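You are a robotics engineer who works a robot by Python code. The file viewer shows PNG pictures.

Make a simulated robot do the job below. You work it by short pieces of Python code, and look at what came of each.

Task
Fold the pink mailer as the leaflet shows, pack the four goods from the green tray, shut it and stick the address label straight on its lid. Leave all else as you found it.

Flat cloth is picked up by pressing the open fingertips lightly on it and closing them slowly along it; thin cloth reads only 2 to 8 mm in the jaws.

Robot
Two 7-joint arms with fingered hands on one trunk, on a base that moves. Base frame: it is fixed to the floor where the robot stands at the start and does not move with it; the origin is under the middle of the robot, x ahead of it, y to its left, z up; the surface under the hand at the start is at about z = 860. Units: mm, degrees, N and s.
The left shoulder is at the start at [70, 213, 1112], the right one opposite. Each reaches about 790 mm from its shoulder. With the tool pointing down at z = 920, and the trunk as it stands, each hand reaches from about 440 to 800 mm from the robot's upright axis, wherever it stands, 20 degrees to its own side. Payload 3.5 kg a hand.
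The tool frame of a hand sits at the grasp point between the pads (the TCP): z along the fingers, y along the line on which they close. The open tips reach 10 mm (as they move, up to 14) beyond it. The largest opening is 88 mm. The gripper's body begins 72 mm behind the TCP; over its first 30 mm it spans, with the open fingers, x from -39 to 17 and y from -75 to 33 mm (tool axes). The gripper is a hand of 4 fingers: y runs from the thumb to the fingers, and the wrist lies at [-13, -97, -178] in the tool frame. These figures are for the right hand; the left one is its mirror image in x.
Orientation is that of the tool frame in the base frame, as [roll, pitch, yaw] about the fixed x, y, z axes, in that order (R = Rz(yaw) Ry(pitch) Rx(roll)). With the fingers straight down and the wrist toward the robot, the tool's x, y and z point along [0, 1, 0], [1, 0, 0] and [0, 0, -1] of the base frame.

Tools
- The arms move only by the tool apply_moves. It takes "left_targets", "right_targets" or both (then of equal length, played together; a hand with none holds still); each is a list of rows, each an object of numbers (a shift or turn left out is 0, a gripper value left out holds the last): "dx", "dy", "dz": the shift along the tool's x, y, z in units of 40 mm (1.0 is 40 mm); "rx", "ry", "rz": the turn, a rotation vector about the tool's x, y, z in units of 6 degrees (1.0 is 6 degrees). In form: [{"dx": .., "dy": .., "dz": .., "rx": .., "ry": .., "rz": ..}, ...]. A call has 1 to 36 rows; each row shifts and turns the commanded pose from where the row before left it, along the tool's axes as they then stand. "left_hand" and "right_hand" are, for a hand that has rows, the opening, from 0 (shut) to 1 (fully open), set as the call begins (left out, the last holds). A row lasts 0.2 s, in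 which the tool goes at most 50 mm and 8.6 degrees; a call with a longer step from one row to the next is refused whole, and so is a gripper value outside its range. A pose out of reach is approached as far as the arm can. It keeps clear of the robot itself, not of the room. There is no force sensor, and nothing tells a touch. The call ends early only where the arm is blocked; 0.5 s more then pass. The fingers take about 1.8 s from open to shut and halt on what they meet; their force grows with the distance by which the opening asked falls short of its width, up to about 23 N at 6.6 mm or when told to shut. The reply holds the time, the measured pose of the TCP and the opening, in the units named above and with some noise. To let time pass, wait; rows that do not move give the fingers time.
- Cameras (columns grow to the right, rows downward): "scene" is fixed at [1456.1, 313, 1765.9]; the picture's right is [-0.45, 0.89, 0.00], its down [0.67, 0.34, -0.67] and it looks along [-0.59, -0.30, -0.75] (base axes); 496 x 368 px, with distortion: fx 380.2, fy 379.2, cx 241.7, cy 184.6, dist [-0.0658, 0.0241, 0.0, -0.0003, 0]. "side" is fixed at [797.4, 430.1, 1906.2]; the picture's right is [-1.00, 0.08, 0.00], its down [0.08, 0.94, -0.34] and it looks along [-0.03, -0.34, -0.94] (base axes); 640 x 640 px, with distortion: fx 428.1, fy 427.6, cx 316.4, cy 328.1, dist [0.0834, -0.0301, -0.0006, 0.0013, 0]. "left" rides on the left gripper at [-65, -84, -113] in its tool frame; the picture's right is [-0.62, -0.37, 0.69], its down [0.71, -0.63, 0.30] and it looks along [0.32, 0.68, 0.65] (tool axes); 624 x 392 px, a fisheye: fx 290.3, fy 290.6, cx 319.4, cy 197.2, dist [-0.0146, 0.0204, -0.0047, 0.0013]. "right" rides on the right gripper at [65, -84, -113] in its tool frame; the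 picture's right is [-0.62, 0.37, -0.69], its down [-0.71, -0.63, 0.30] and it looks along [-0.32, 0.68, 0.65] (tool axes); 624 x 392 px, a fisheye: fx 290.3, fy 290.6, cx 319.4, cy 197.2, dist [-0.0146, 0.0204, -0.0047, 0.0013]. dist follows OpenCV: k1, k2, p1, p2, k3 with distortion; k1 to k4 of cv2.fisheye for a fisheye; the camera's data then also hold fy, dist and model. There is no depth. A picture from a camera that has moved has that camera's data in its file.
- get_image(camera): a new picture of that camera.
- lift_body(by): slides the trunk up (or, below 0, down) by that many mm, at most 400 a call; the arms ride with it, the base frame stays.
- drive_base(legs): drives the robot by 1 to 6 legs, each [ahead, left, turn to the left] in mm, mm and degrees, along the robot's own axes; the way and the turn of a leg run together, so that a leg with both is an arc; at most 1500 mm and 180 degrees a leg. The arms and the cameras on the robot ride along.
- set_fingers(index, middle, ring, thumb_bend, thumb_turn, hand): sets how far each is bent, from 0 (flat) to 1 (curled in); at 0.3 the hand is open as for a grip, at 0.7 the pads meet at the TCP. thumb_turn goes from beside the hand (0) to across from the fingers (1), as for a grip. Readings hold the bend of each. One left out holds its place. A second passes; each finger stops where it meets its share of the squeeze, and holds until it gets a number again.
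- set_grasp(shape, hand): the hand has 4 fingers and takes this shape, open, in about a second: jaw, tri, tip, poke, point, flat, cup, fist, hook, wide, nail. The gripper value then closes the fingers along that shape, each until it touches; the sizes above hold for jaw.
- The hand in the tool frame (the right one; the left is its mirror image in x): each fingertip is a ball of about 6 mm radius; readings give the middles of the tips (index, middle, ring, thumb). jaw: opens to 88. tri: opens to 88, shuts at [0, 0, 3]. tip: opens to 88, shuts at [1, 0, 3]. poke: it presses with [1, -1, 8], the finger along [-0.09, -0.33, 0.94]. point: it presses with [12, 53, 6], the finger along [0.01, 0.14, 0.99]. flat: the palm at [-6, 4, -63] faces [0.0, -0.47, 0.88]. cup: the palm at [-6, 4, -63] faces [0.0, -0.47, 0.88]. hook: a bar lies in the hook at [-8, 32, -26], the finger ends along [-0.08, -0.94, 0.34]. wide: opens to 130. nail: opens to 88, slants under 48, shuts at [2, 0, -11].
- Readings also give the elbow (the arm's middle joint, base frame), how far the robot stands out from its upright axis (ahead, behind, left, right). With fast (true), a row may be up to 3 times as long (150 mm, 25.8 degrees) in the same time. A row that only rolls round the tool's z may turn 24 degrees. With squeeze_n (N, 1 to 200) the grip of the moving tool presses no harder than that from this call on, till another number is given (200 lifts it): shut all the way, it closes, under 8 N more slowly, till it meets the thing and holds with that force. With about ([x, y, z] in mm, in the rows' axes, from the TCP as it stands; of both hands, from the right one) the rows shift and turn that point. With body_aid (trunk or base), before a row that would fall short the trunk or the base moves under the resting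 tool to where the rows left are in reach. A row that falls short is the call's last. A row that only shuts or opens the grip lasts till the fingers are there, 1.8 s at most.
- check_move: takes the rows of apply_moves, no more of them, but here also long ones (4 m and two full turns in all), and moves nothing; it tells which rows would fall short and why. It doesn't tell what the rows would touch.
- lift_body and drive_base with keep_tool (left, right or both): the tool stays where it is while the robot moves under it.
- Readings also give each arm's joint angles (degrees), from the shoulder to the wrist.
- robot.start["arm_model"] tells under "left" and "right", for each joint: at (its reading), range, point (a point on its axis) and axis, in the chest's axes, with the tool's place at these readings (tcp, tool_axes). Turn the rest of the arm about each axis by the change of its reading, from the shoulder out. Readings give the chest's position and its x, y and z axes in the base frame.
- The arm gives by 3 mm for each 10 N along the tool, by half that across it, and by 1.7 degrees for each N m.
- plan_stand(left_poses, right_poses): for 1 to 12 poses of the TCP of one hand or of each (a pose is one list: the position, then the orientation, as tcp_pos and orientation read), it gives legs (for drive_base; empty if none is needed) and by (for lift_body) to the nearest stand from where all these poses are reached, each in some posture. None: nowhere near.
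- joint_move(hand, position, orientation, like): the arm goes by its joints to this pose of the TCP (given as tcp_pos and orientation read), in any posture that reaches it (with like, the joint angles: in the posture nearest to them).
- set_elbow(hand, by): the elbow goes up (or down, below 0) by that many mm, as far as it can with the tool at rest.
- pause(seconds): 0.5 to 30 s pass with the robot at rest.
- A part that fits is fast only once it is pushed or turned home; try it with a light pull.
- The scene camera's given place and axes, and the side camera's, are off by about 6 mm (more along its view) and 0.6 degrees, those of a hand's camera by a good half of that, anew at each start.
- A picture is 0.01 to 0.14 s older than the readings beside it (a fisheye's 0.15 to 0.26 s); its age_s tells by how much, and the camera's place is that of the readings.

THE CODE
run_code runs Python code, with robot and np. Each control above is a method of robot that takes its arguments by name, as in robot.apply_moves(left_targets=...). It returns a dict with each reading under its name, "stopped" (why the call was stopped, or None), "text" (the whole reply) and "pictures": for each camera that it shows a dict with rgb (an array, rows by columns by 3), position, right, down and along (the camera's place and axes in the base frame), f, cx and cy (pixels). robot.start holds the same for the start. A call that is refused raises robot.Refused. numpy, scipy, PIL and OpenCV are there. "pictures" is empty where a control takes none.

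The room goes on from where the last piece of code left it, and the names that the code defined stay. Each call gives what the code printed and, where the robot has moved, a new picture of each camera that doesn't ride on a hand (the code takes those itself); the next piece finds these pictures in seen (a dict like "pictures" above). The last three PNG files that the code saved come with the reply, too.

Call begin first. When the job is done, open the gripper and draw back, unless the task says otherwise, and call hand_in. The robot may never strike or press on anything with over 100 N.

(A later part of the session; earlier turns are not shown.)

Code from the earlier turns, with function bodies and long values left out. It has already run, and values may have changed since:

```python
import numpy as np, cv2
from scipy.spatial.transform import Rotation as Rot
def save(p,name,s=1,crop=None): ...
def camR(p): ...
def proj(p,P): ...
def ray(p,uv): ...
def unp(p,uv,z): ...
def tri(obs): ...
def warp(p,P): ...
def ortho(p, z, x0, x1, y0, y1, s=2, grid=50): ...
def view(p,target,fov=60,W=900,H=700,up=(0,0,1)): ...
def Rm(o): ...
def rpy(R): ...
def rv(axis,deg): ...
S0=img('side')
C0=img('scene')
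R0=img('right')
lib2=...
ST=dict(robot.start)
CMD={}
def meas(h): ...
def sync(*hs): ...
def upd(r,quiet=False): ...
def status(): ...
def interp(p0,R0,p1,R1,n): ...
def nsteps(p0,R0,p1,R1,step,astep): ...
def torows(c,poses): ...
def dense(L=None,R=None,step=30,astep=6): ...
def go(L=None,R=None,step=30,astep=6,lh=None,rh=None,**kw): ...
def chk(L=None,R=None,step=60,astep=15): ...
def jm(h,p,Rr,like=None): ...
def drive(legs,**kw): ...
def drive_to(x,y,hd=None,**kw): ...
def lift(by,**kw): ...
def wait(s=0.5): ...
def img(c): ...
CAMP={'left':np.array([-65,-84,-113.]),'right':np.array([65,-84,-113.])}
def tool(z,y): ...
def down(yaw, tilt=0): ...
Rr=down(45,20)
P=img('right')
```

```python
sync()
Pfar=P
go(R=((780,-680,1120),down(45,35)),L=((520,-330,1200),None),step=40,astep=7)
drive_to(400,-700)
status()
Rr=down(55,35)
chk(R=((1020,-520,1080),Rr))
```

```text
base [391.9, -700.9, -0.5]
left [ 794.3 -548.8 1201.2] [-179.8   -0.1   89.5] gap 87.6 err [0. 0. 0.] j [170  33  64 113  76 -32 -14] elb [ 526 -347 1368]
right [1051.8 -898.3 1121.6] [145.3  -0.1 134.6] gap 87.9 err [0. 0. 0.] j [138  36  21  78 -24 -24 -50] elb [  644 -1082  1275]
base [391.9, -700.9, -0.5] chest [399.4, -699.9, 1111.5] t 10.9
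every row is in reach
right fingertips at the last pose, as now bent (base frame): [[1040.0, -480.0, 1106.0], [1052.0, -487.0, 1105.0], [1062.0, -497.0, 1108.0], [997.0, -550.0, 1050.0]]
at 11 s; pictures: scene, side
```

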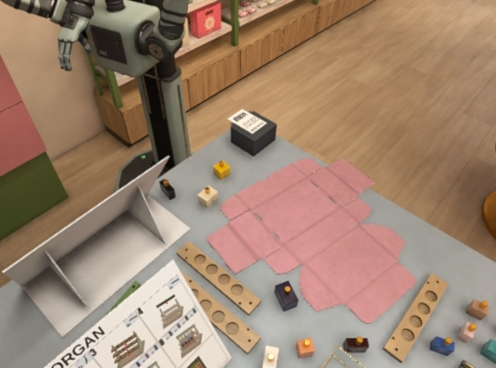

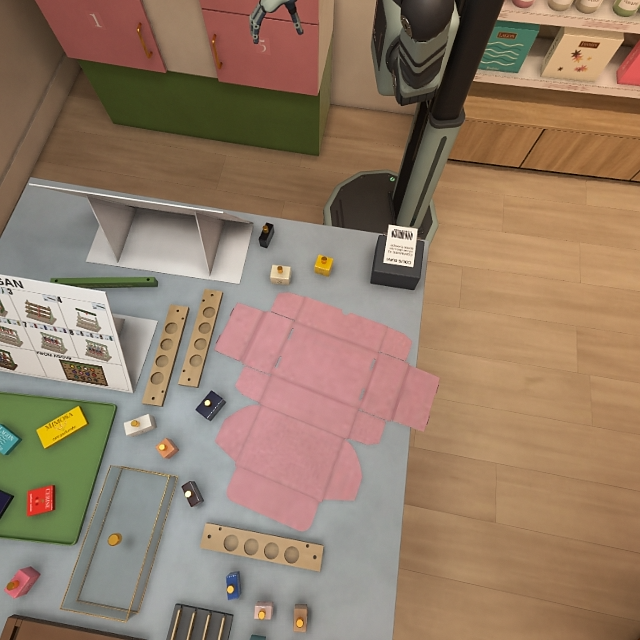

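```python
A,e=tri([(R0,(313,175)),(Pfar,(139,100))]); print(A,e)
B,e=tri([(R0,(421.5,48.5)),(Pfar,(368,76))]); print(B,e)
print(unp(Pfar,(301,179),862))
go(L=((720,-330,1250),None),step=40)
go(R=((1060,-580,1120),down(55,40)),step=40,astep=7); wait(); status()
P1=img('right'); save(P1,'a.png',2)
```

```text
[ 913.  -292.7  872. ] [0.698399706667845, 0.6983997066678178]
[1349.4 -247.7 1131. ] [0.02692121257931447, 0.02692121257910671]
[1325.5 -384.3  862. ]
left [ 783.6 -506.3 1207.3] [-179.9    0.1   89.5] gap 87.6 err [  63.6 -176.3  -42.7] j [170  40  66 113  83 -32 -22] elb [ 520 -319 1351]
right [1059.1 -576.4 1119.1] [140.1  -0.3 145.1] gap 87.9 err [-0.9  3.6 -0.9] j [123   1  38  63 -20  -7 -38] elb [ 726 -907 1257]
base [392.0, -700.9, -0.5] chest [399.3, -697.7, 1111.8] t 15.1
at 15 s; pictures: scene, side, a.png
```

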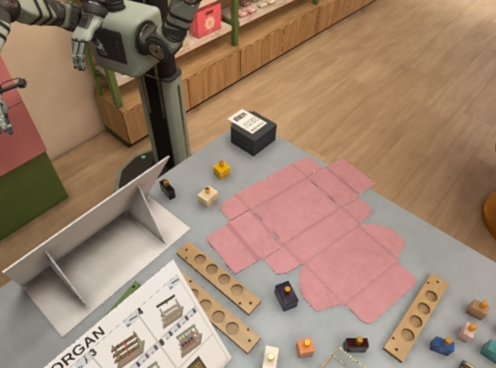

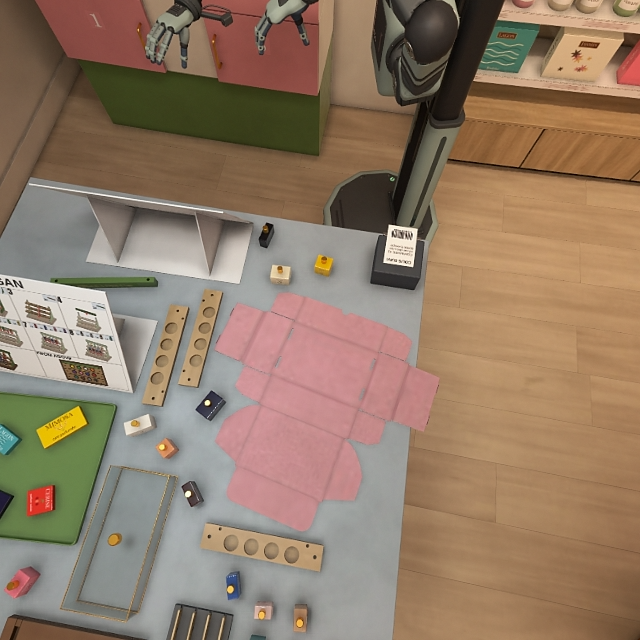

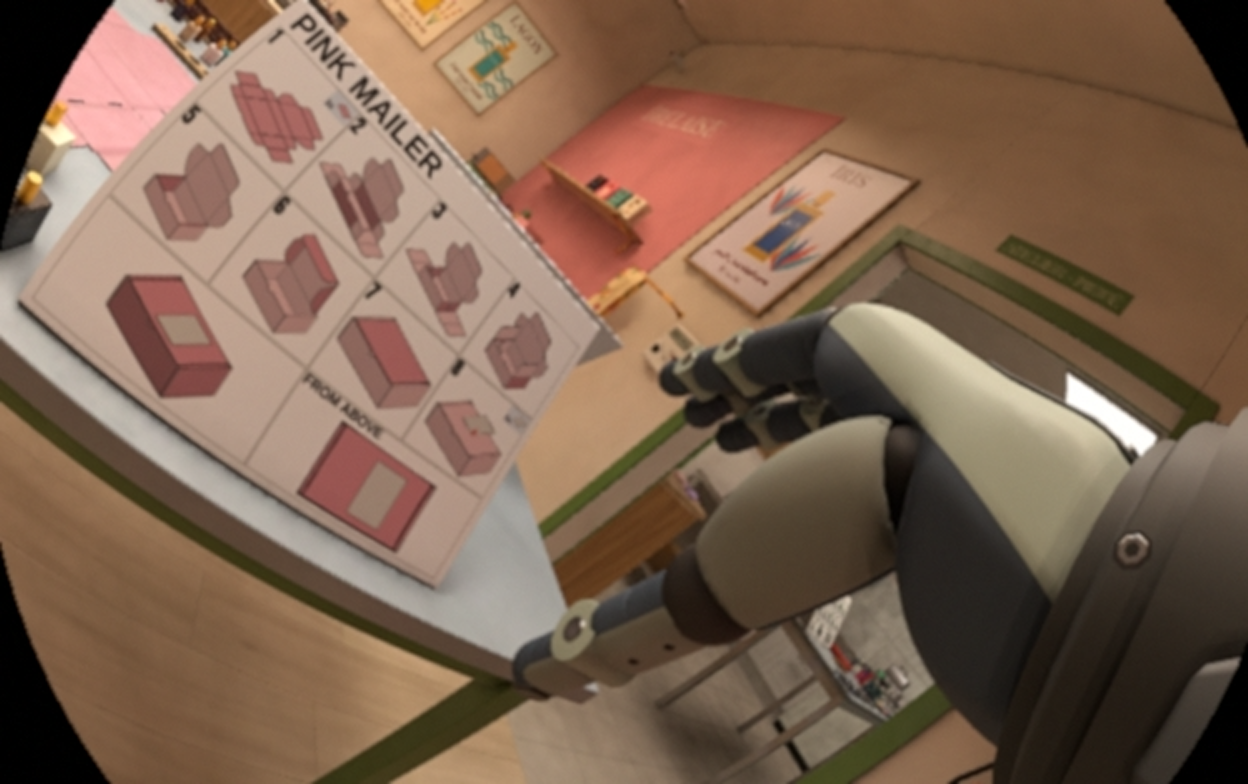

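```python
sync('left')
A,e=tri([(P1,(9.5,151)),(Pfar,(139,100)),(R0,(313,175))]); print(A,e)
B,e=tri([(P1,(219,294)),(Pfar,(301,179))]); print(B,e)
C,e=tri([(P1,(302,162)),(Pfar,(368,76)),(R0,(421.5,48.5))]); print(C,e)
eu=(B-A)/np.linalg.norm(B-A); ev=(C-B); ev-=eu*(ev@eu); ev/=np.linalg.norm(ev); nl=np.cross(eu,ev); print(eu*100,ev*100,nl*100)
def leaf(p,u0=-10,u1=440,v0=-10,v1=320,s=3):
    U,V=np.meshgrid(np.arange(u0,u1,1/s),np.arange(v1,v0,-1/s))
    return warp(p,A+U[...,None]*eu+V[...,None]*ev)
save(leaf(P1),'a.png')
Rr=down(50,25)
cam=A+eu*130+ev*190+nl*190
tcp=cam-Rr@CAMP['right']; print(cam,tcp,(tcp-A)@nl)
r=chk(R=(tcp,Rr)); print(r.keys())
```

```text
[ 913.1 -292.3  872.5] [1.057360722684029, 0.4299490498533972, 1.1850637843938014]
[1326.1 -383.8  862. ] [0.34987802930524964, 0.3498780293054047]
[1350.5 -247.8 1131.9] [2.1640379009205204, 1.1481372368107314, 1.0960992242517775]
[ 97.6 -21.6  -2.5] [12. 44. 89.] [-18.1 -87.1  45.6]
[1028.3 -402.4 1124.9] [1157.8 -349.2 1058. ] 89.72889506338548
right hand would fall short: row 2, 3, 4, 5 (row 2: the arm is stretched; short by 18.0 mm and 1.0 degrees; no clear posture reaches the last pose from here; it does with the base 141.0 mm ahead and 141.0 to the left; with body_aid the robot looks for a place from which the rows are in reach)
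right fingertips at the last pose, as now bent (base frame): [[1183.0, -308.0, 1076.0], [1195.0, -316.0, 1075.0], [1205.0, -326.0, 1078.0], [1129.0, -380.0, 1035.0]]
dict_keys(['stopped', 'text', 'right hand would fall short', 'right fingertips at the last pose, as now bent (base frame)', 'pictures'])
at 15 s; pictures: scene, side, a.png
```

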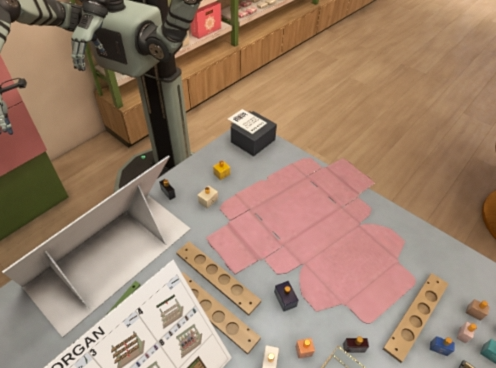

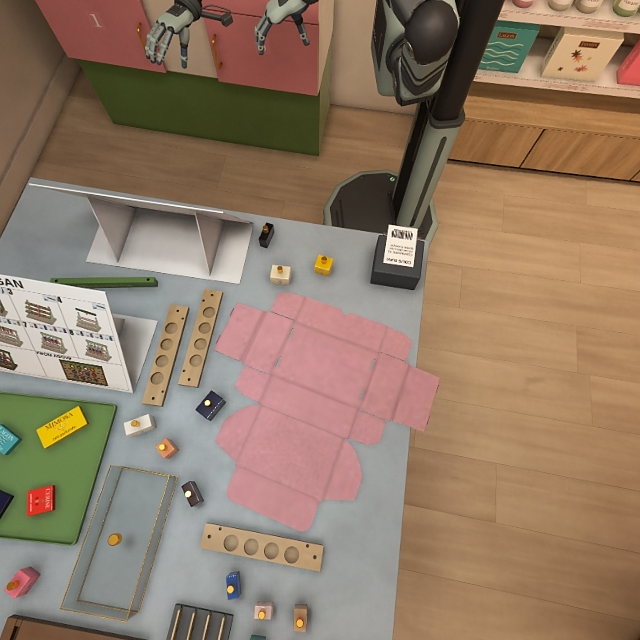

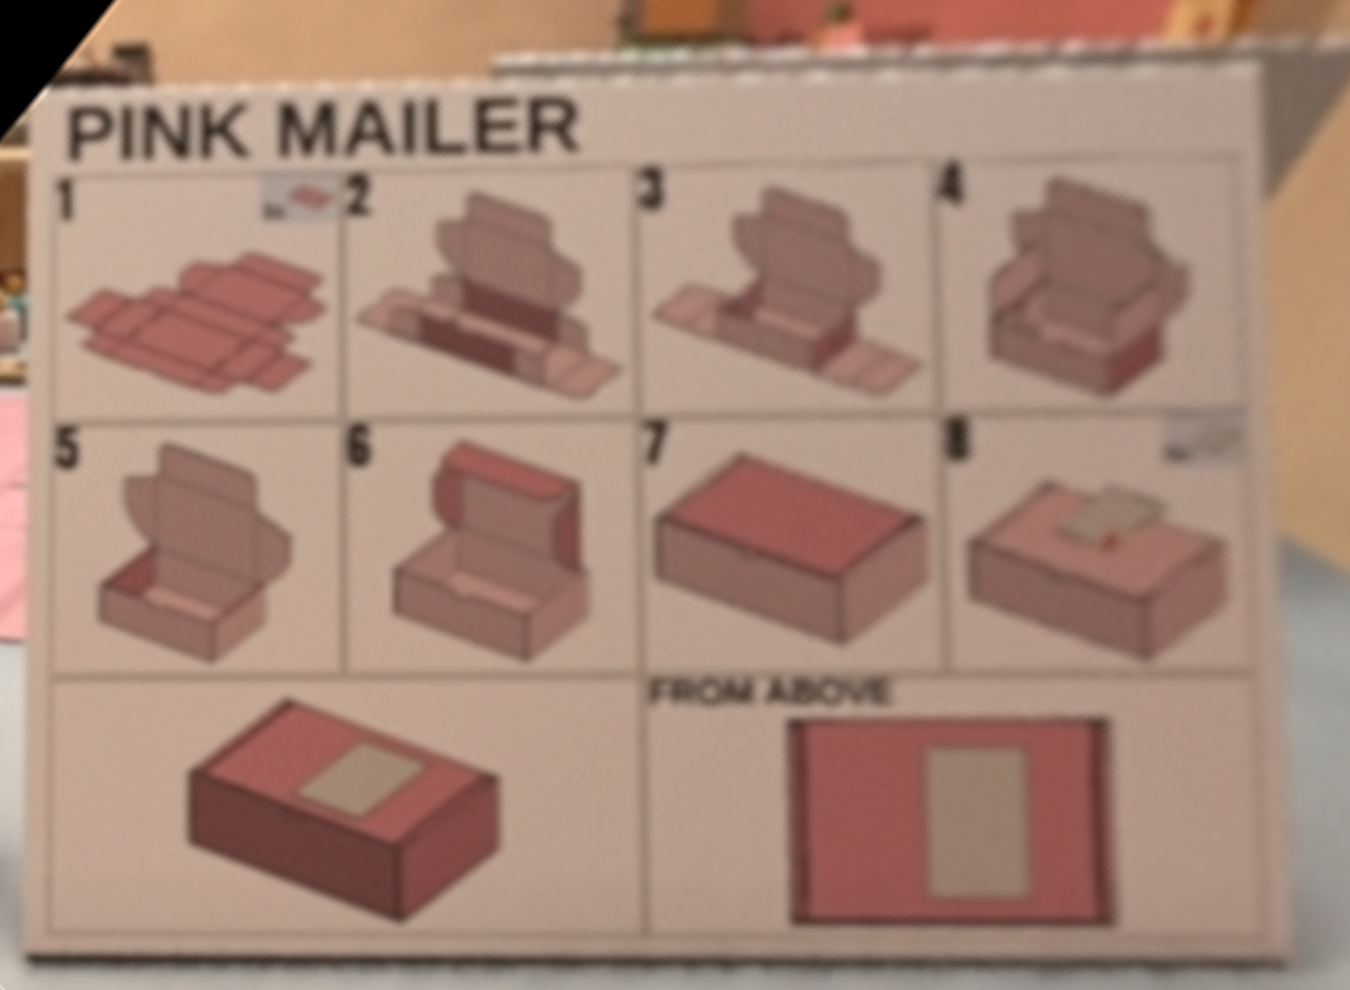

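```python
lib3=r'''
def go(L=None,R=None,step=30,astep=6,lh=None,rh=None,**kw):
    out=dense(L,R,step,astep); n=len(next(iter(out.values())))
    for i in range(0,n,36):
        a={h+'_targets':torows(CMD[h],out[h][i:i+36]) for h in out}
        if lh is not None: a['left_hand']=lh
        if rh is not None: a['right_hand']=rh
        r=upd(robot.apply_moves(**a,**kw))
        extra=[k for k in r if k not in KEYS0]
        if extra: print({k:r[k] for k in extra})
        if r['stopped'] or any('short' in k for k in extra):
            sync(*out.keys()); return False
        for h in out: CMD[h]=out[h][i:i+36][-1]
    return True
KEYS0=set(robot.start.keys())
def ok(L=None,R=None,step=60,astep=15):
    out=dense(L,R,step,astep)
    r=robot.check_move(**{h+'_targets':torows(CMD[h],out[h]) for h in out})
    bad=[k+': '+str(r[k]) for k in r if 'short' in k]
    if bad: print(bad)
    return not bad
'''
open('lib3.py','w').write(lib3); exec(lib3)
drive_to(560,-720,10,keep_tool='right')
status()
Rr=down(55,28)
LP=[]
for (u,v) in((130,170),(250,170)):
    cam=A+eu*u+ev*v+nl*190
    tcp=cam-Rr@CAMP['right']; print(cam,tcp,(tcp-A)@nl)
    if ok(R=(tcp,Rr)):
        go(R=(tcp,Rr)); wait(); LP.append(img('right'))
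for i,p in enumerate(LP): save(leaf(p),'ab'[i]+'.png')
status()
```

```text
base [563.7, -719.9, 9.9]
left [ 909.6 -457.1 1207.2] [-179.9    0.1  100.2] gap 87.6 err [0. 0. 0.] j [170  40  66 113  83 -32 -22] elb [ 618 -320 1349]
right [1058.7 -576.6 1119.1] [140.2  -0.1 145.4] gap 87.9 err [0. 0. 0.] j [150  19  37 119  -8  24 -38] elb [ 842 -964 1346]
base [563.7, -719.9, 9.9] chest [565.0, -716.2, 1110.5] t 20.9
[1025.9 -411.2 1107.1] [1152.2 -344.2 1046.8] 81.27591110000961
['right hand would fall short: row 5 (row 5: joint 2 at its end (1 is at the shoulder); short by 9.0 mm and 0.0 degrees; the last pose is in reach with the trunk moved by 50.0 mm; with body_aid the robot looks for a place from which the rows are in reach)']
[1143.1 -437.1 1104.1] [1269.3 -370.2 1043.8] 81.27591110000942
['right hand would fall short: row 5, 6 (row 5: joint 2 at its end (1 is at the shoulder); short by 7.0 mm and 0.0 degrees; no clear posture reaches the last pose from here; it does with the base 200.0 mm ahead and 0.0 to the left; with body_aid the robot looks for a place from which the rows are in reach)']
left [ 909.6 -457.1 1207.2] [-179.9    0.1  100.2] gap 87.6 err [0. 0. 0.] j [170  40  66 113  83 -32 -22] elb [ 618 -320 1349]
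right [1058.7 -576.6 1119.1] [140.2  -0.1 145.4] gap 87.9 err [0. 0. 0.] j [150  19  37 119  -8  24 -38] elb [ 842 -964 1346]
base [563.7, -719.9, 9.9] chest [565.0, -716.2, 1110.5] t 20.9
at 21 s; pictures: scene, side
```

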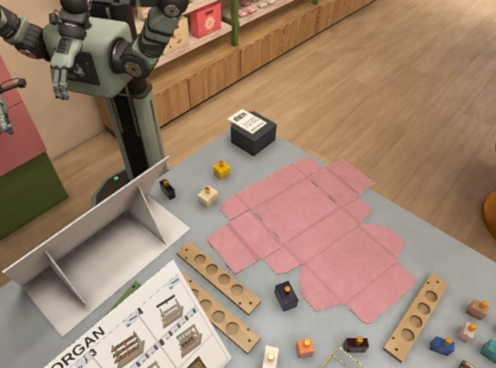

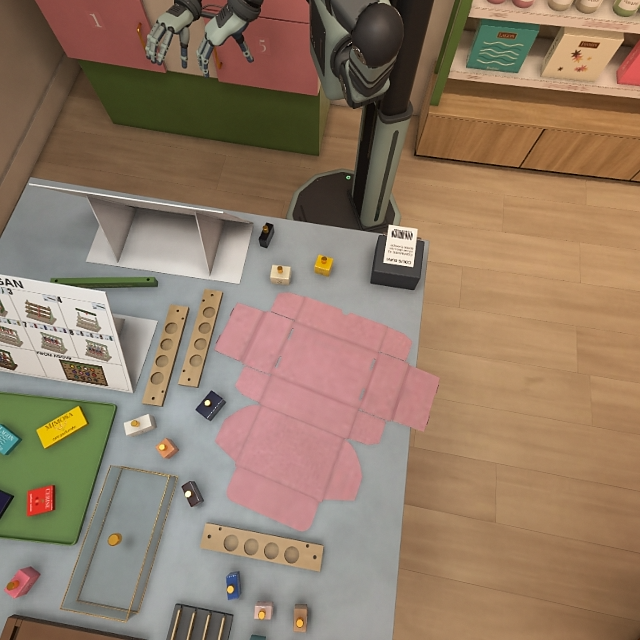

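```python
lift(120,keep_tool='right')
Lt=(np.array([900,-330,1340.]),down(15,30))
if ok(L=Lt): go(L=Lt)
Rr=down(50,28)
LP=[]
for (u,v) in((120,170),(220,170)):
    cam=A+eu*u+ev*v+nl*190
    tcp=cam-Rr@CAMP['right']; print(cam,tcp,(tcp-A)@nl)
    if ok(R=(tcp,Rr)):
        go(R=(tcp,Rr)); wait(); LP.append(img('right'))
for i,p in enumerate(LP): save(leaf(p),'ab'[i]+'.png')
status()
```

```text
['left hand would fall short: row 1, 2, 3 (row 1: joint 1, 5 at its end (1 is at the shoulder); short by 38.0 mm and 9.0 degrees; another posture of the arm reaches the last pose; with body_aid the robot looks for a place from which the rows are in reach)']
[1016.2 -409.  1107.4] [1147.7 -353.3 1047. ] 90.11240337642661
{"right joints allow a turn about the tool's z of": [10.0, -20.0]}
[1113.8 -430.6 1104.9] [1245.3 -375.  1044.5] 90.11240337642658
['right hand would fall short: row 1, 2 (row 1: joint 2 at its end (1 is at the shoulder); short by 31.0 mm and 0.0 degrees; no clear posture reaches the last pose from here; it does with the base 100.0 mm ahead and 0.0 to the left; with body_aid the robot looks for a place from which the rows are in reach)']
left [ 908.5 -456.5 1327.7] [-179.9    0.1  100.2] gap 87.6 err [-0.1  0.3  0.4] j [170  40  66 113  83 -32 -22] elb [ 616 -320 1470]
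right [1149.3 -351.7 1048.8] [152.1  -0.1 139.7] gap 87.9 err [1.6 1.6 1.8] j [ 98 -24  55  40  15   7 -48] elb [ 901 -733 1249]
base [563.7, -720.0, 9.9] chest [565.7, -715.5, 1231.2] t 26.4
at 26 s; pictures: scene, side, a.png
```

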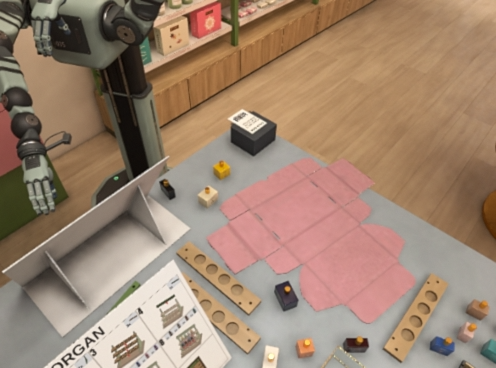

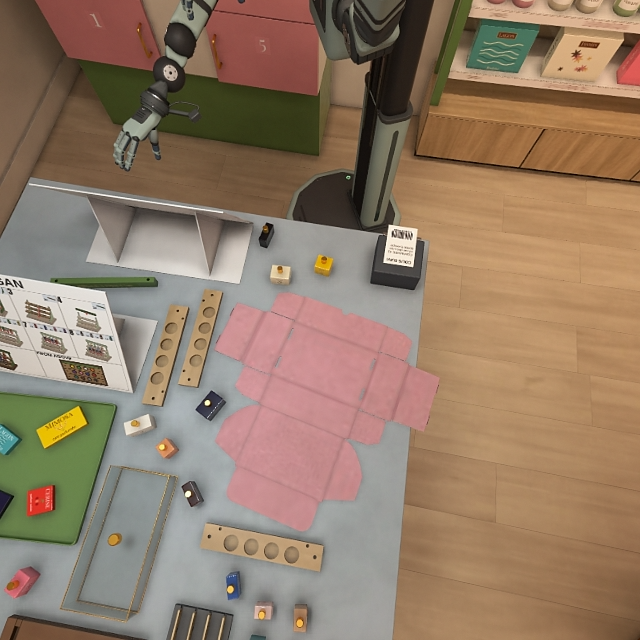

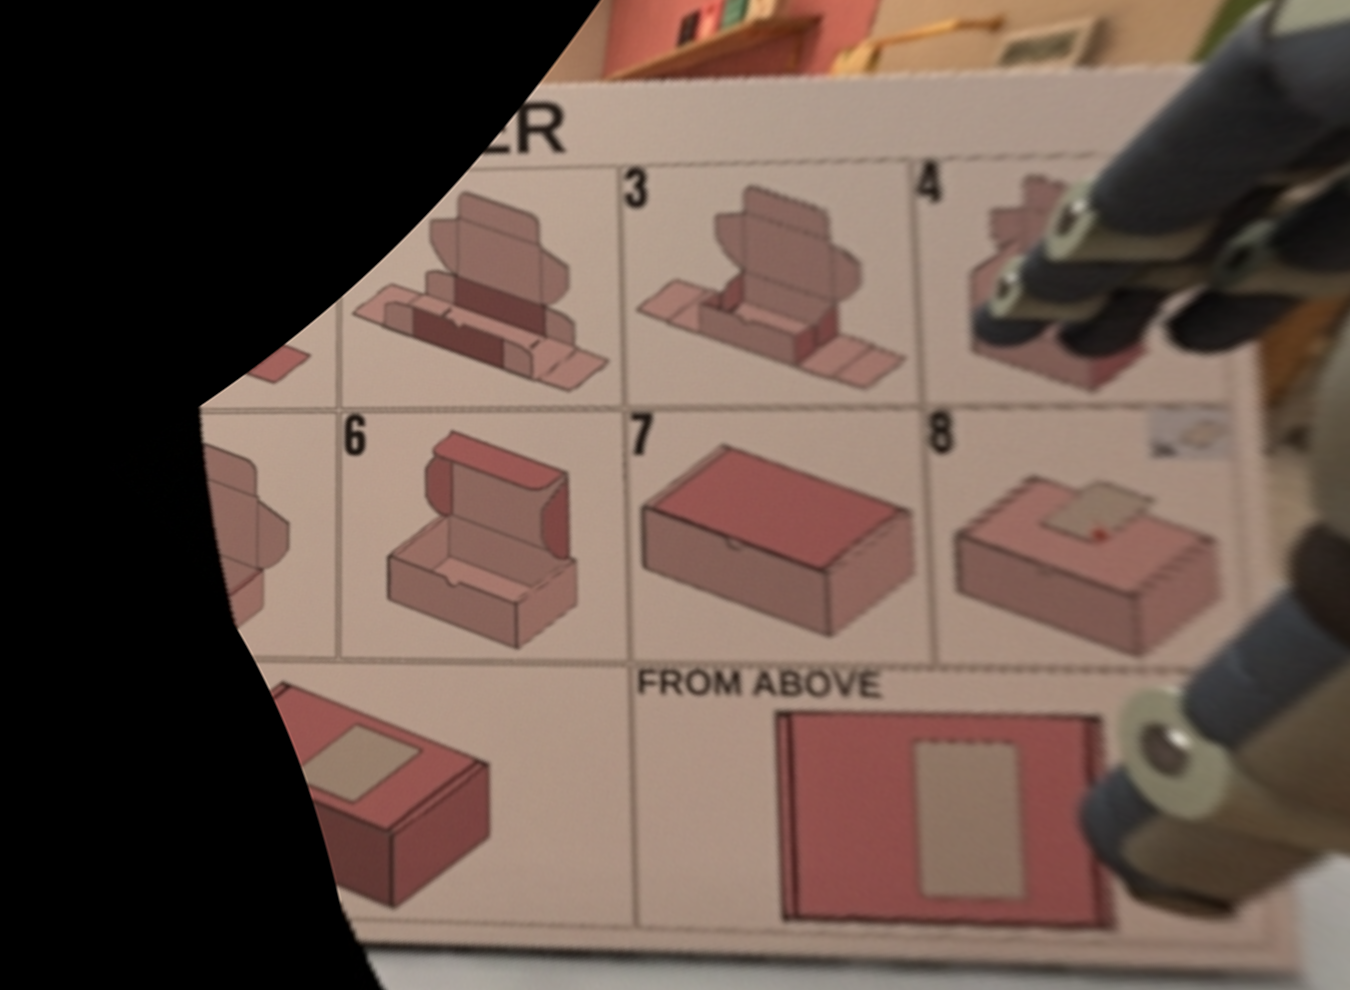

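```python
go(R=((1100,-520,1120),None))
T=(np.array([1150,-520,1400.]),down(35,45))
if ok(R=T): go(R=T)
wait(); P2=img('right'); save(P2,'a.png',2)
save(ortho(P2,860,900,2000,-600,1200,0.7,100),'b.png')
status()
```

```text
{"right joints allow a turn about the tool's z of": [80.0, -140.0]}
{"right joints allow a turn about the tool's z of": [50.0, -90.0]}
left [ 908.5 -456.3 1327.7] [-179.9    0.1  100.2] gap 87.6 err [-0.1  0.5  0.4] j [170  40  66 113  83 -32 -22] elb [ 616 -320 1468]
right [1151.3 -515.8 1399.7] [135.2  -0.1 124.9] gap 87.9 err [ 1.3  4.2 -0.3] j [140   8  72  78  38  16 -34] elb [ 871 -894 1450]
base [563.7, -719.9, 9.9] chest [565.2, -716.4, 1230.2] t 32.6
at 33 s; pictures: scene, side, a.png, b.png
```

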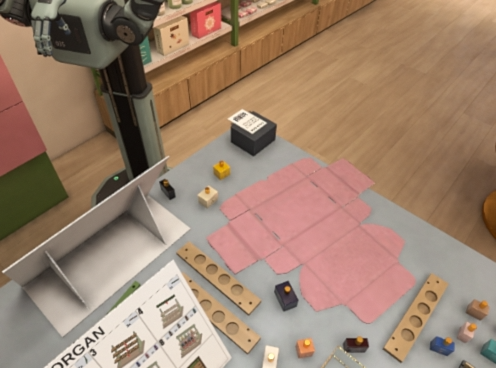

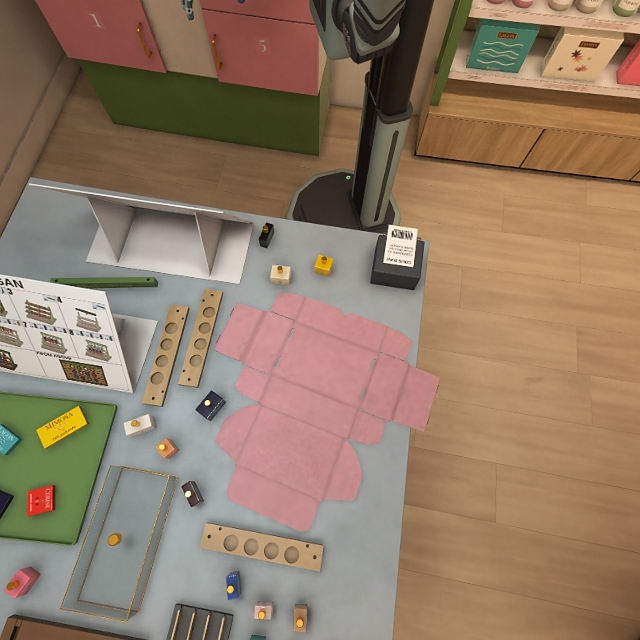

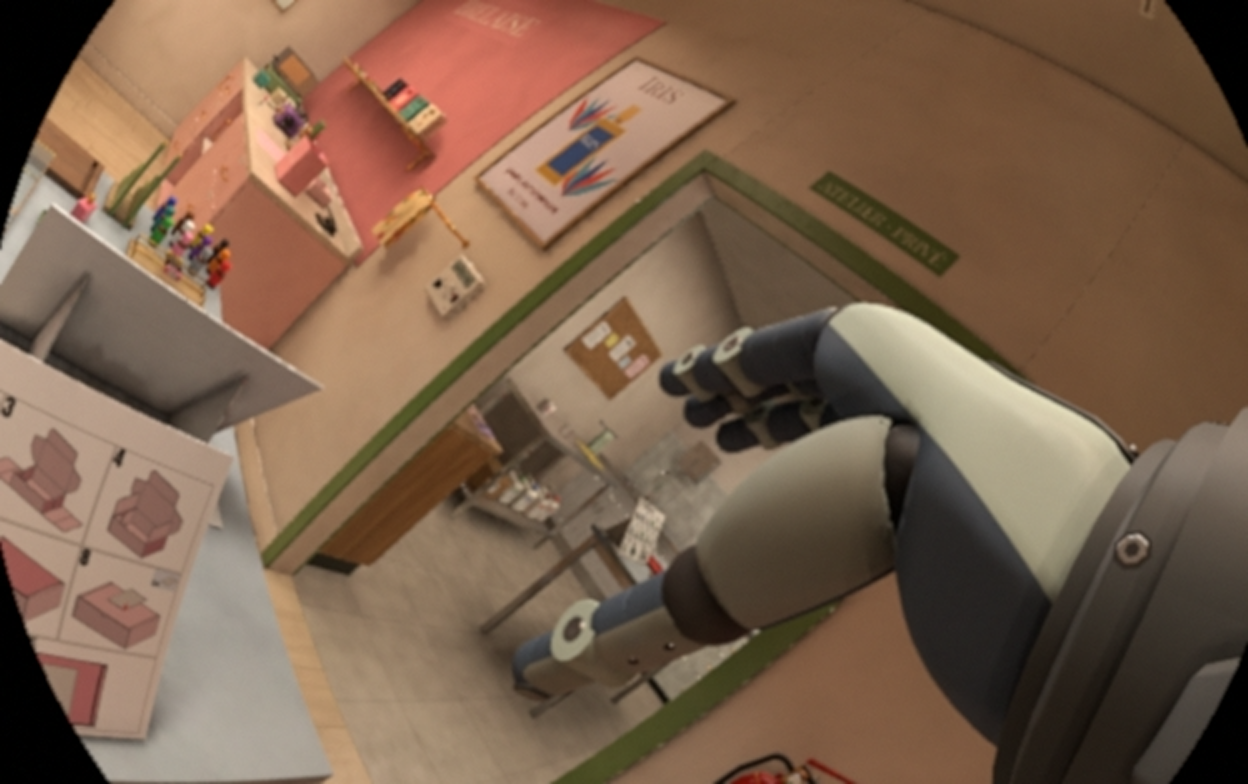

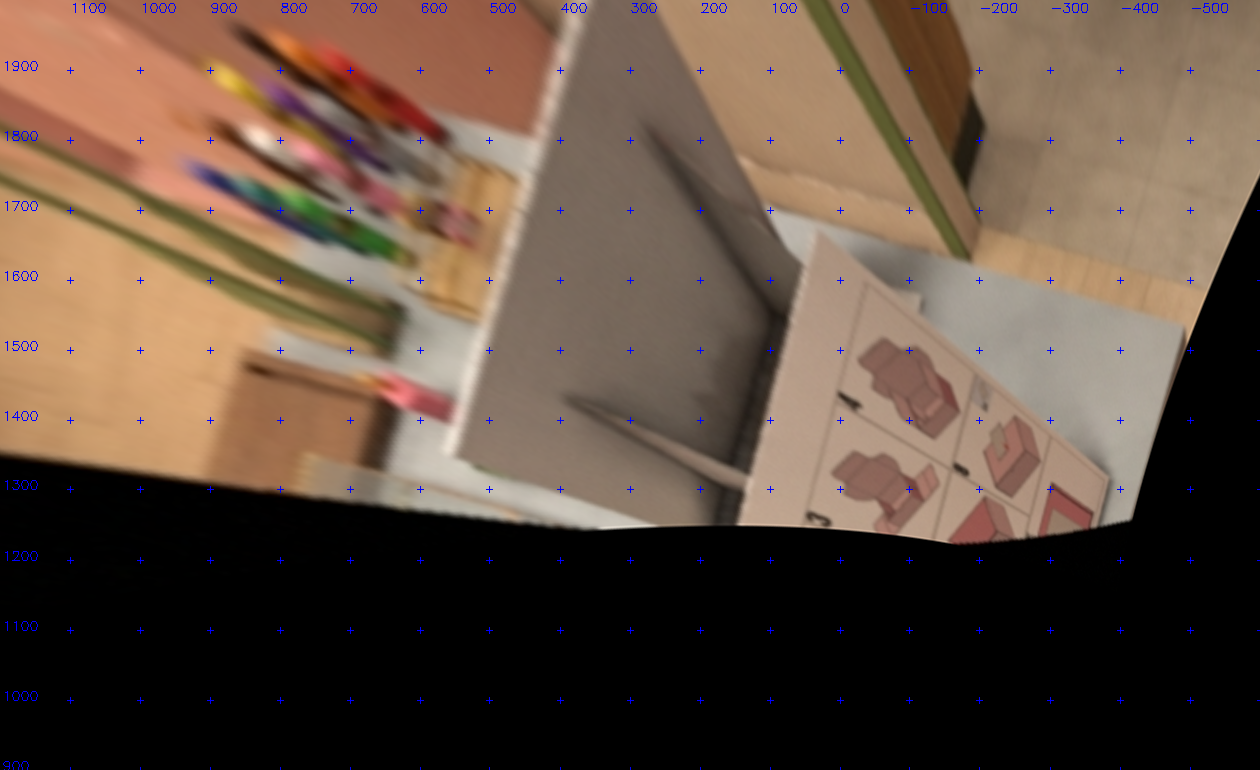

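```python
KEYS0|={"right joints allow a turn about the tool's z of","left joints allow a turn about the tool's z of"}
T=(np.array([1100,-800,1280.]),down(10,20))
if ok(R=T): go(R=T,step=40)
T=(np.array([1000,-440,1260.]),down(10,10))
if ok(L=T): go(L=T,step=40)
drive_to(100,-560,-14.6)
drive_to(150,290,-14.6)
status()
```

```text
base [99.5, -554.6, -14.0]
base [154.8, 283.7, -15.5]
left [ 670.3  345.  1259.7] [170.2  -0.2  74.1] gap 87.6 err [0. 0. 0.] j [158  42  60 118  69  -6 -18] elb [ 425  618 1446]
right [ 606.7  -20.5 1280. ] [160.1  -0.1  74.5] gap 87.9 err [0. 0. 0.] j [151  40  67 116  71   6 -16] elb [ 244 -136 1441]
base [154.8, 283.7, -15.5] chest [157.9, 281.3, 1230.6] t 46.2
at 46 s; pictures: scene, side
```

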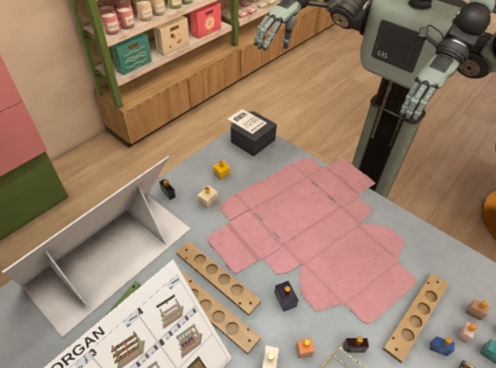

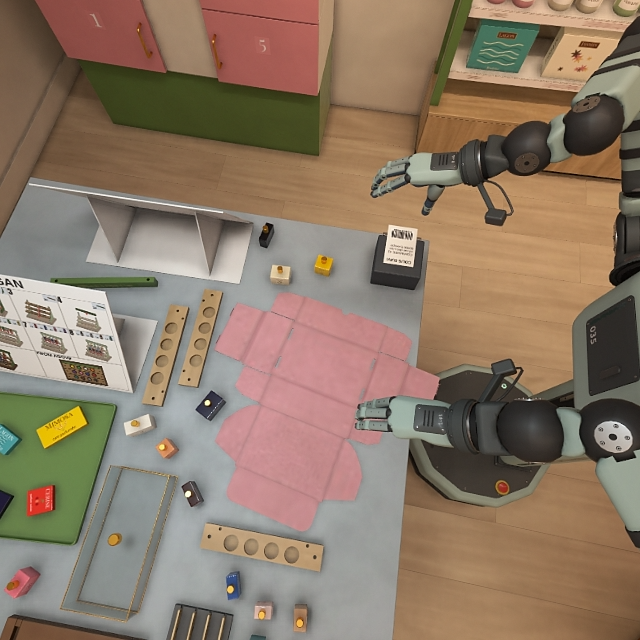

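```python
def fing(h,**k):
    r=upd(robot.set_fingers(hand=h,**k)); return np.array(r[h+'_fingertips'])
def shape(h,s):
    r=upd(robot.set_grasp(hand=h,shape=s)); return np.array(r[h+'_fingertips'])
FT={}
ims=[]
for b in (0,0.1,0.2,0.3,0.4,0.5,0.6,0.7,0.8,0.9,1.0):
    t=fing('right',index=b,middle=b,ring=b,thumb_bend=0,thumb_turn=0); FT[b]=t; print(b,t.tolist(),ST['right_bend'])
    if b in(0,0.5,1.0): ims.append(img('right')['rgb'])
fing('right',index=0,middle=0,ring=0)
TT={}
for tt in (0,0.5,1):
    for b in (0,0.3,0.5,0.7,1.0):
        t=fing('right',thumb_bend=b,thumb_turn=tt); TT[(tt,b)]=t[3]; print(tt,b,t[3],ST['right_bend'])
        if b in(0.3,): ims.append(img('right')['rgb'])
    fing('right',thumb_bend=0)
save(np.vstack([np.hstack(ims[0:2]),np.hstack(ims[2:4]),np.hstack(ims[4:6])]),'a.png')
```

```text
0 [[8.9, 68.7, -8.5], [-9.1, 89.1, -16.7], [-26.1, 81.2, -19.9], [66.6, -58.7, -30.5]] [0.12, 0.0, 0.0, 0.05, 0.43]
0.1 [[8.1, 71.9, -11.2], [-8.7, 78.1, -5.8], [-25.3, 72.6, -11.4], [85.8, -46.2, -60.8]] [0.1, 0.1, 0.1, 0.04, 0.14]
0.2 [[6.8, 62.3, -4.4], [-8.8, 64.3, -0.1], [-24.5, 61.7, -5.3], [90.4, -38.7, -76.9]] [0.2, 0.2, 0.2, 0.0, 0.02]
0.3 [[4.3, 48.8, 2.2], [-9.4, 49.8, 2.9], [-22.6, 50.9, -0.1], [90.4, -38.7, -76.9]] [0.31, 0.3, 0.3, 0.0, 0.02]
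0.4 [[5.0, 40.5, 4.5], [-8.9, 40.2, 3.1], [-23.3, 40.1, 0.1], [90.4, -38.7, -76.9]] [0.39, 0.39, 0.4, 0.0, 0.02]
0.5 [[4.9, 28.2, 3.6], [-9.3, 28.4, 4.0], [-23.7, 29.3, 0.2], [90.4, -38.7, -76.9]] [0.5, 0.5, 0.5, 0.0, 0.02]
0.6 [[5.3, 17.1, 3.9], [-8.8, 16.6, 3.4], [-23.2, 16.4, 0.5], [90.4, -38.7, -76.9]] [0.59, 0.6, 0.6, 0.0, 0.02]
0.7 [[5.4, 6.0, 3.6], [-9.2, 5.8, 3.3], [-23.4, 7.4, 0.2], [90.4, -38.7, -76.9]] [0.7, 0.7, 0.7, 0.0, 0.02]
0.8 [[3.8, -7.7, -6.6], [-9.3, -8.1, -12.7], [-20.8, -10.0, -14.1], [90.4, -38.7, -76.9]] [0.78, 0.8, 0.79, 0.0, 0.02]
0.9 [[3.9, -13.5, -23.3], [-7.7, -11.7, -31.8], [-19.7, -14.8, -35.6], [90.4, -38.7, -76.9]] [0.86, 0.9, 0.89, 0.0, 0.02]
1.0 [[4.7, -11.7, -40.2], [-7.7, -5.6, -48.5], [-20.5, -8.7, -52.1], [90.4, -38.7, -76.9]] [0.94, 1.0, 0.99, 0.0, 0.02]
0 0 [ 90.4 -38.7 -76.9] [0.34, 0.38, 0.45, 0.0, 0.02]
0 0.3 [ 91.2 -24.2 -68.1] [0.08, 0.15, 0.18, 0.35, 0.03]
0 0.5 [ 85.1  -4.  -62.1] [0.0, 0.05, 0.02, 0.4, 0.1]
0 0.7 [ 79.7  13.2 -55.9] [0.0, 0.0, 0.0, 0.33, 0.1]
0 1.0 [ 44.5  36.  -44.8] [0.0, 0.0, 0.0, 0.99, 0.23]
0.5 0 [ 65.5 -59.1 -32.4] [0.0, 0.0, 0.0, 0.04, 0.42]
0.5 0.3 [ 59.1 -47.8 -17.7] [0.0, 0.0, 0.0, 0.31, 0.5]
0.5 0.5 [ 57.8 -38.4 -15.6] [0.0, 0.0, 0.0, 0.32, 0.58]
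0.5 0.7 [ 52.9 -14.7  -9.3] [0.0, 0.0, 0.0, 0.01, 0.46]
0.5 1.0 [ 37.4  19.8 -19.1] [0.0, 0.0, 0.0, 0.89, 0.28]
1 0 [  9.9 -66.3  -6.5] [0.0, 0.0, 0.0, 0.03, 0.91]
1 0.3 [ -0.1 -49.9   1.3] [0.0, 0.0, 0.0, 0.32, 1.0]
1 0.5 [ -1.9 -40.8   3.2] [0.0, 0.0, 0.0, 0.32, 1.0]
1 0.7 [ -0.6 -12.9   4. ] [0.0, 0.0, 0.0, 0.32, 1.0]
1 1.0 [ 4.  13.  -2.7] [0.0, 0.0, 0.0, 0.77, 0.86]
at 82 s; pictures: scene, side, a.png
```

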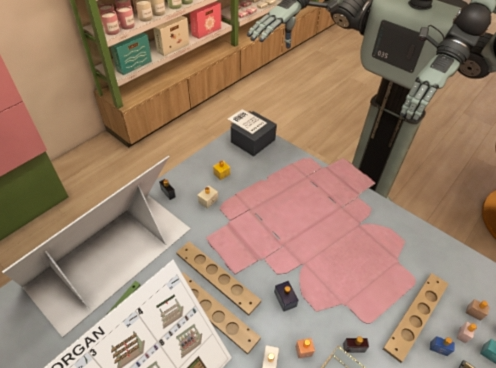

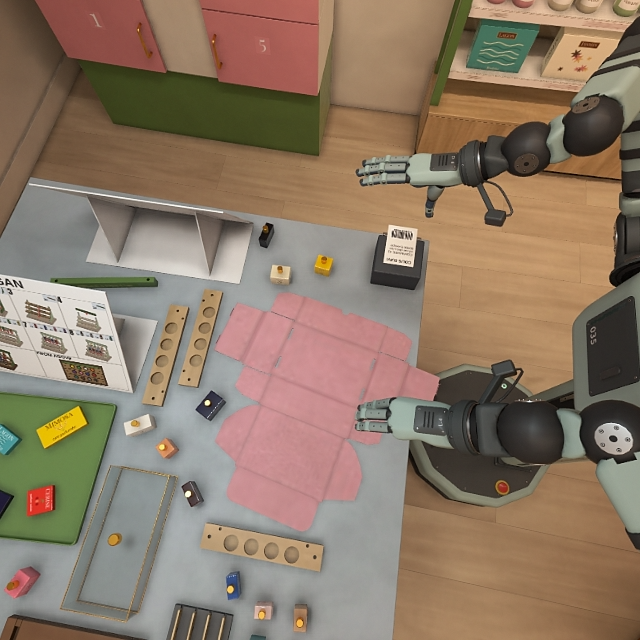

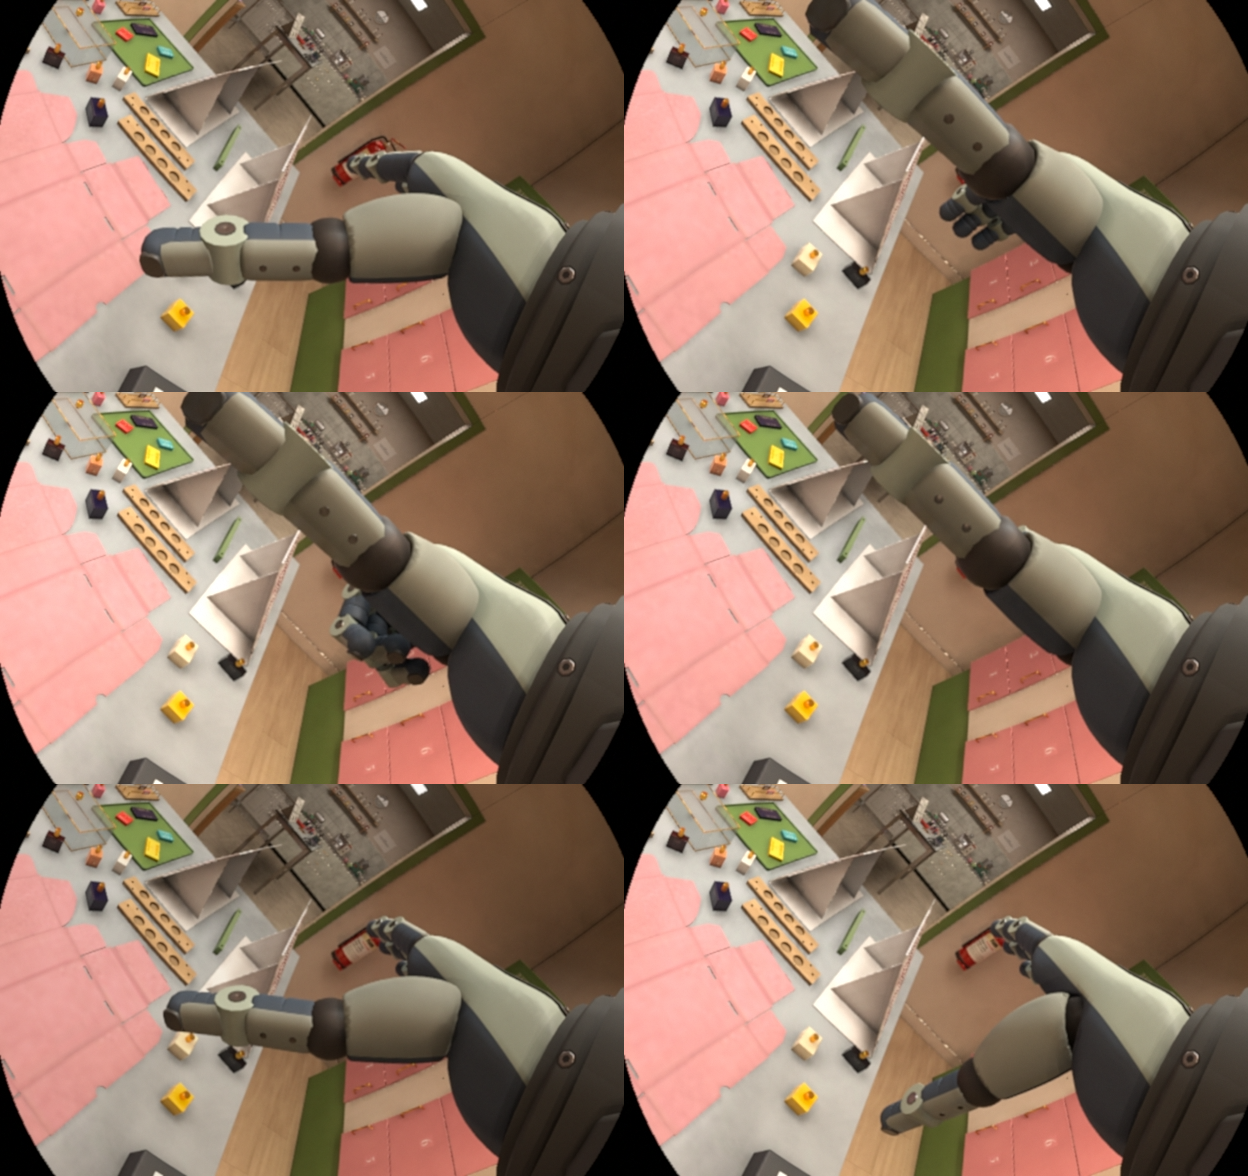

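```python
shape('right','jaw')
TR=(np.array([720,60,1150.]),down(-15,0)); TL=(np.array([720,290,1130.]),down(-50,25))
print(ok(R=TR),ok(L=TL))
go(R=TR,L=TL); wait(); status()
ims=[]
SH={}
def snap():
    p=img('left'); return view(p,meas('right')[0]+np.array([-10,0,45]),60,450,450)['rgb']
for s in('jaw','wide','poke','point','flat','hook','fist','nail'):
    shape('right',s); wait(1.0); SH[s]=np.array(ST['right_fingertips']); print(s,SH[s].tolist(),ST['right_finger_gap']); ims.append(snap())
go(R=(None,None),rh=0.3); wait(); print(ST['right_fingertips'],ST['right_finger_gap']); ims.append(snap())
save(np.vstack([np.hstack(ims[i:i+3]) for i in(0,3,6)]),'a.png')
save(img('left'),'b.png',2)
```

```text
True True
left [ 720.7  293.4 1132.1] [154.9   0.   40.1] gap 87.6 err [0.7 3.4 2.1] j [130  60  52 120  21  10 -67] elb [ 479  671 1328]
right [ 722.4   62.1 1149.4] [179.9   0.2  74.9] gap 85.8 err [ 2.4  2.1 -0.6] j [128  12  61  80  62  -5 -20] elb [ 389  -38 1402]
base [154.8, 283.8, -15.4] chest [160.5, 285.4, 1230.6] t 85.9
jaw [[4.6, 49.1, 1.7], [-8.8, 49.8, 2.6], [-23.4, 51.0, 0.0], [1.4, -50.1, 0.5]] 85.8
wide [[5.6, 69.8, -12.4], [-9.2, 71.4, -11.5], [-23.5, 70.8, -15.4], [0.6, -70.8, -13.3]] 129.7
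poke [[1.6, 1.8, 3.1], [-6.6, -3.2, -39.0], [-20.8, -5.4, -46.1], [5.0, -2.5, -33.9]] 0.0
point [[10.5, 52.5, -0.5], [-8.5, -6.6, -48.1], [-20.7, -8.2, -52.8], [14.6, 25.6, -21.8]] 0.0
flat [[9.3, 79.3, -17.8], [-8.8, 88.8, -15.1], [-26.9, 77.5, -13.5], [34.6, 47.7, -40.0]] 0.1
hook [[7.6, 27.2, -14.2], [-8.2, 31.2, -9.6], [-23.9, 26.2, -13.1], [42.5, 40.3, -35.0]] 40.2
fist [[3.6, -5.9, -48.6], [-7.7, -5.7, -47.8], [-20.9, -8.1, -51.8], [16.1, 15.7, -17.3]] 0.1
nail [[-0.9, 46.0, 3.1], [-7.9, -2.8, -38.2], [-21.2, -6.0, -46.2], [-0.5, -49.8, 1.3]] 78.3
[[2.0, 19.3, -11.0], [-8.3, -3.1, -39.5], [-21.2, -6.0, -46.2], [0.9, -20.3, -11.2]] 26.3
at 106 s; pictures: scene, side, a.png, b.png
```

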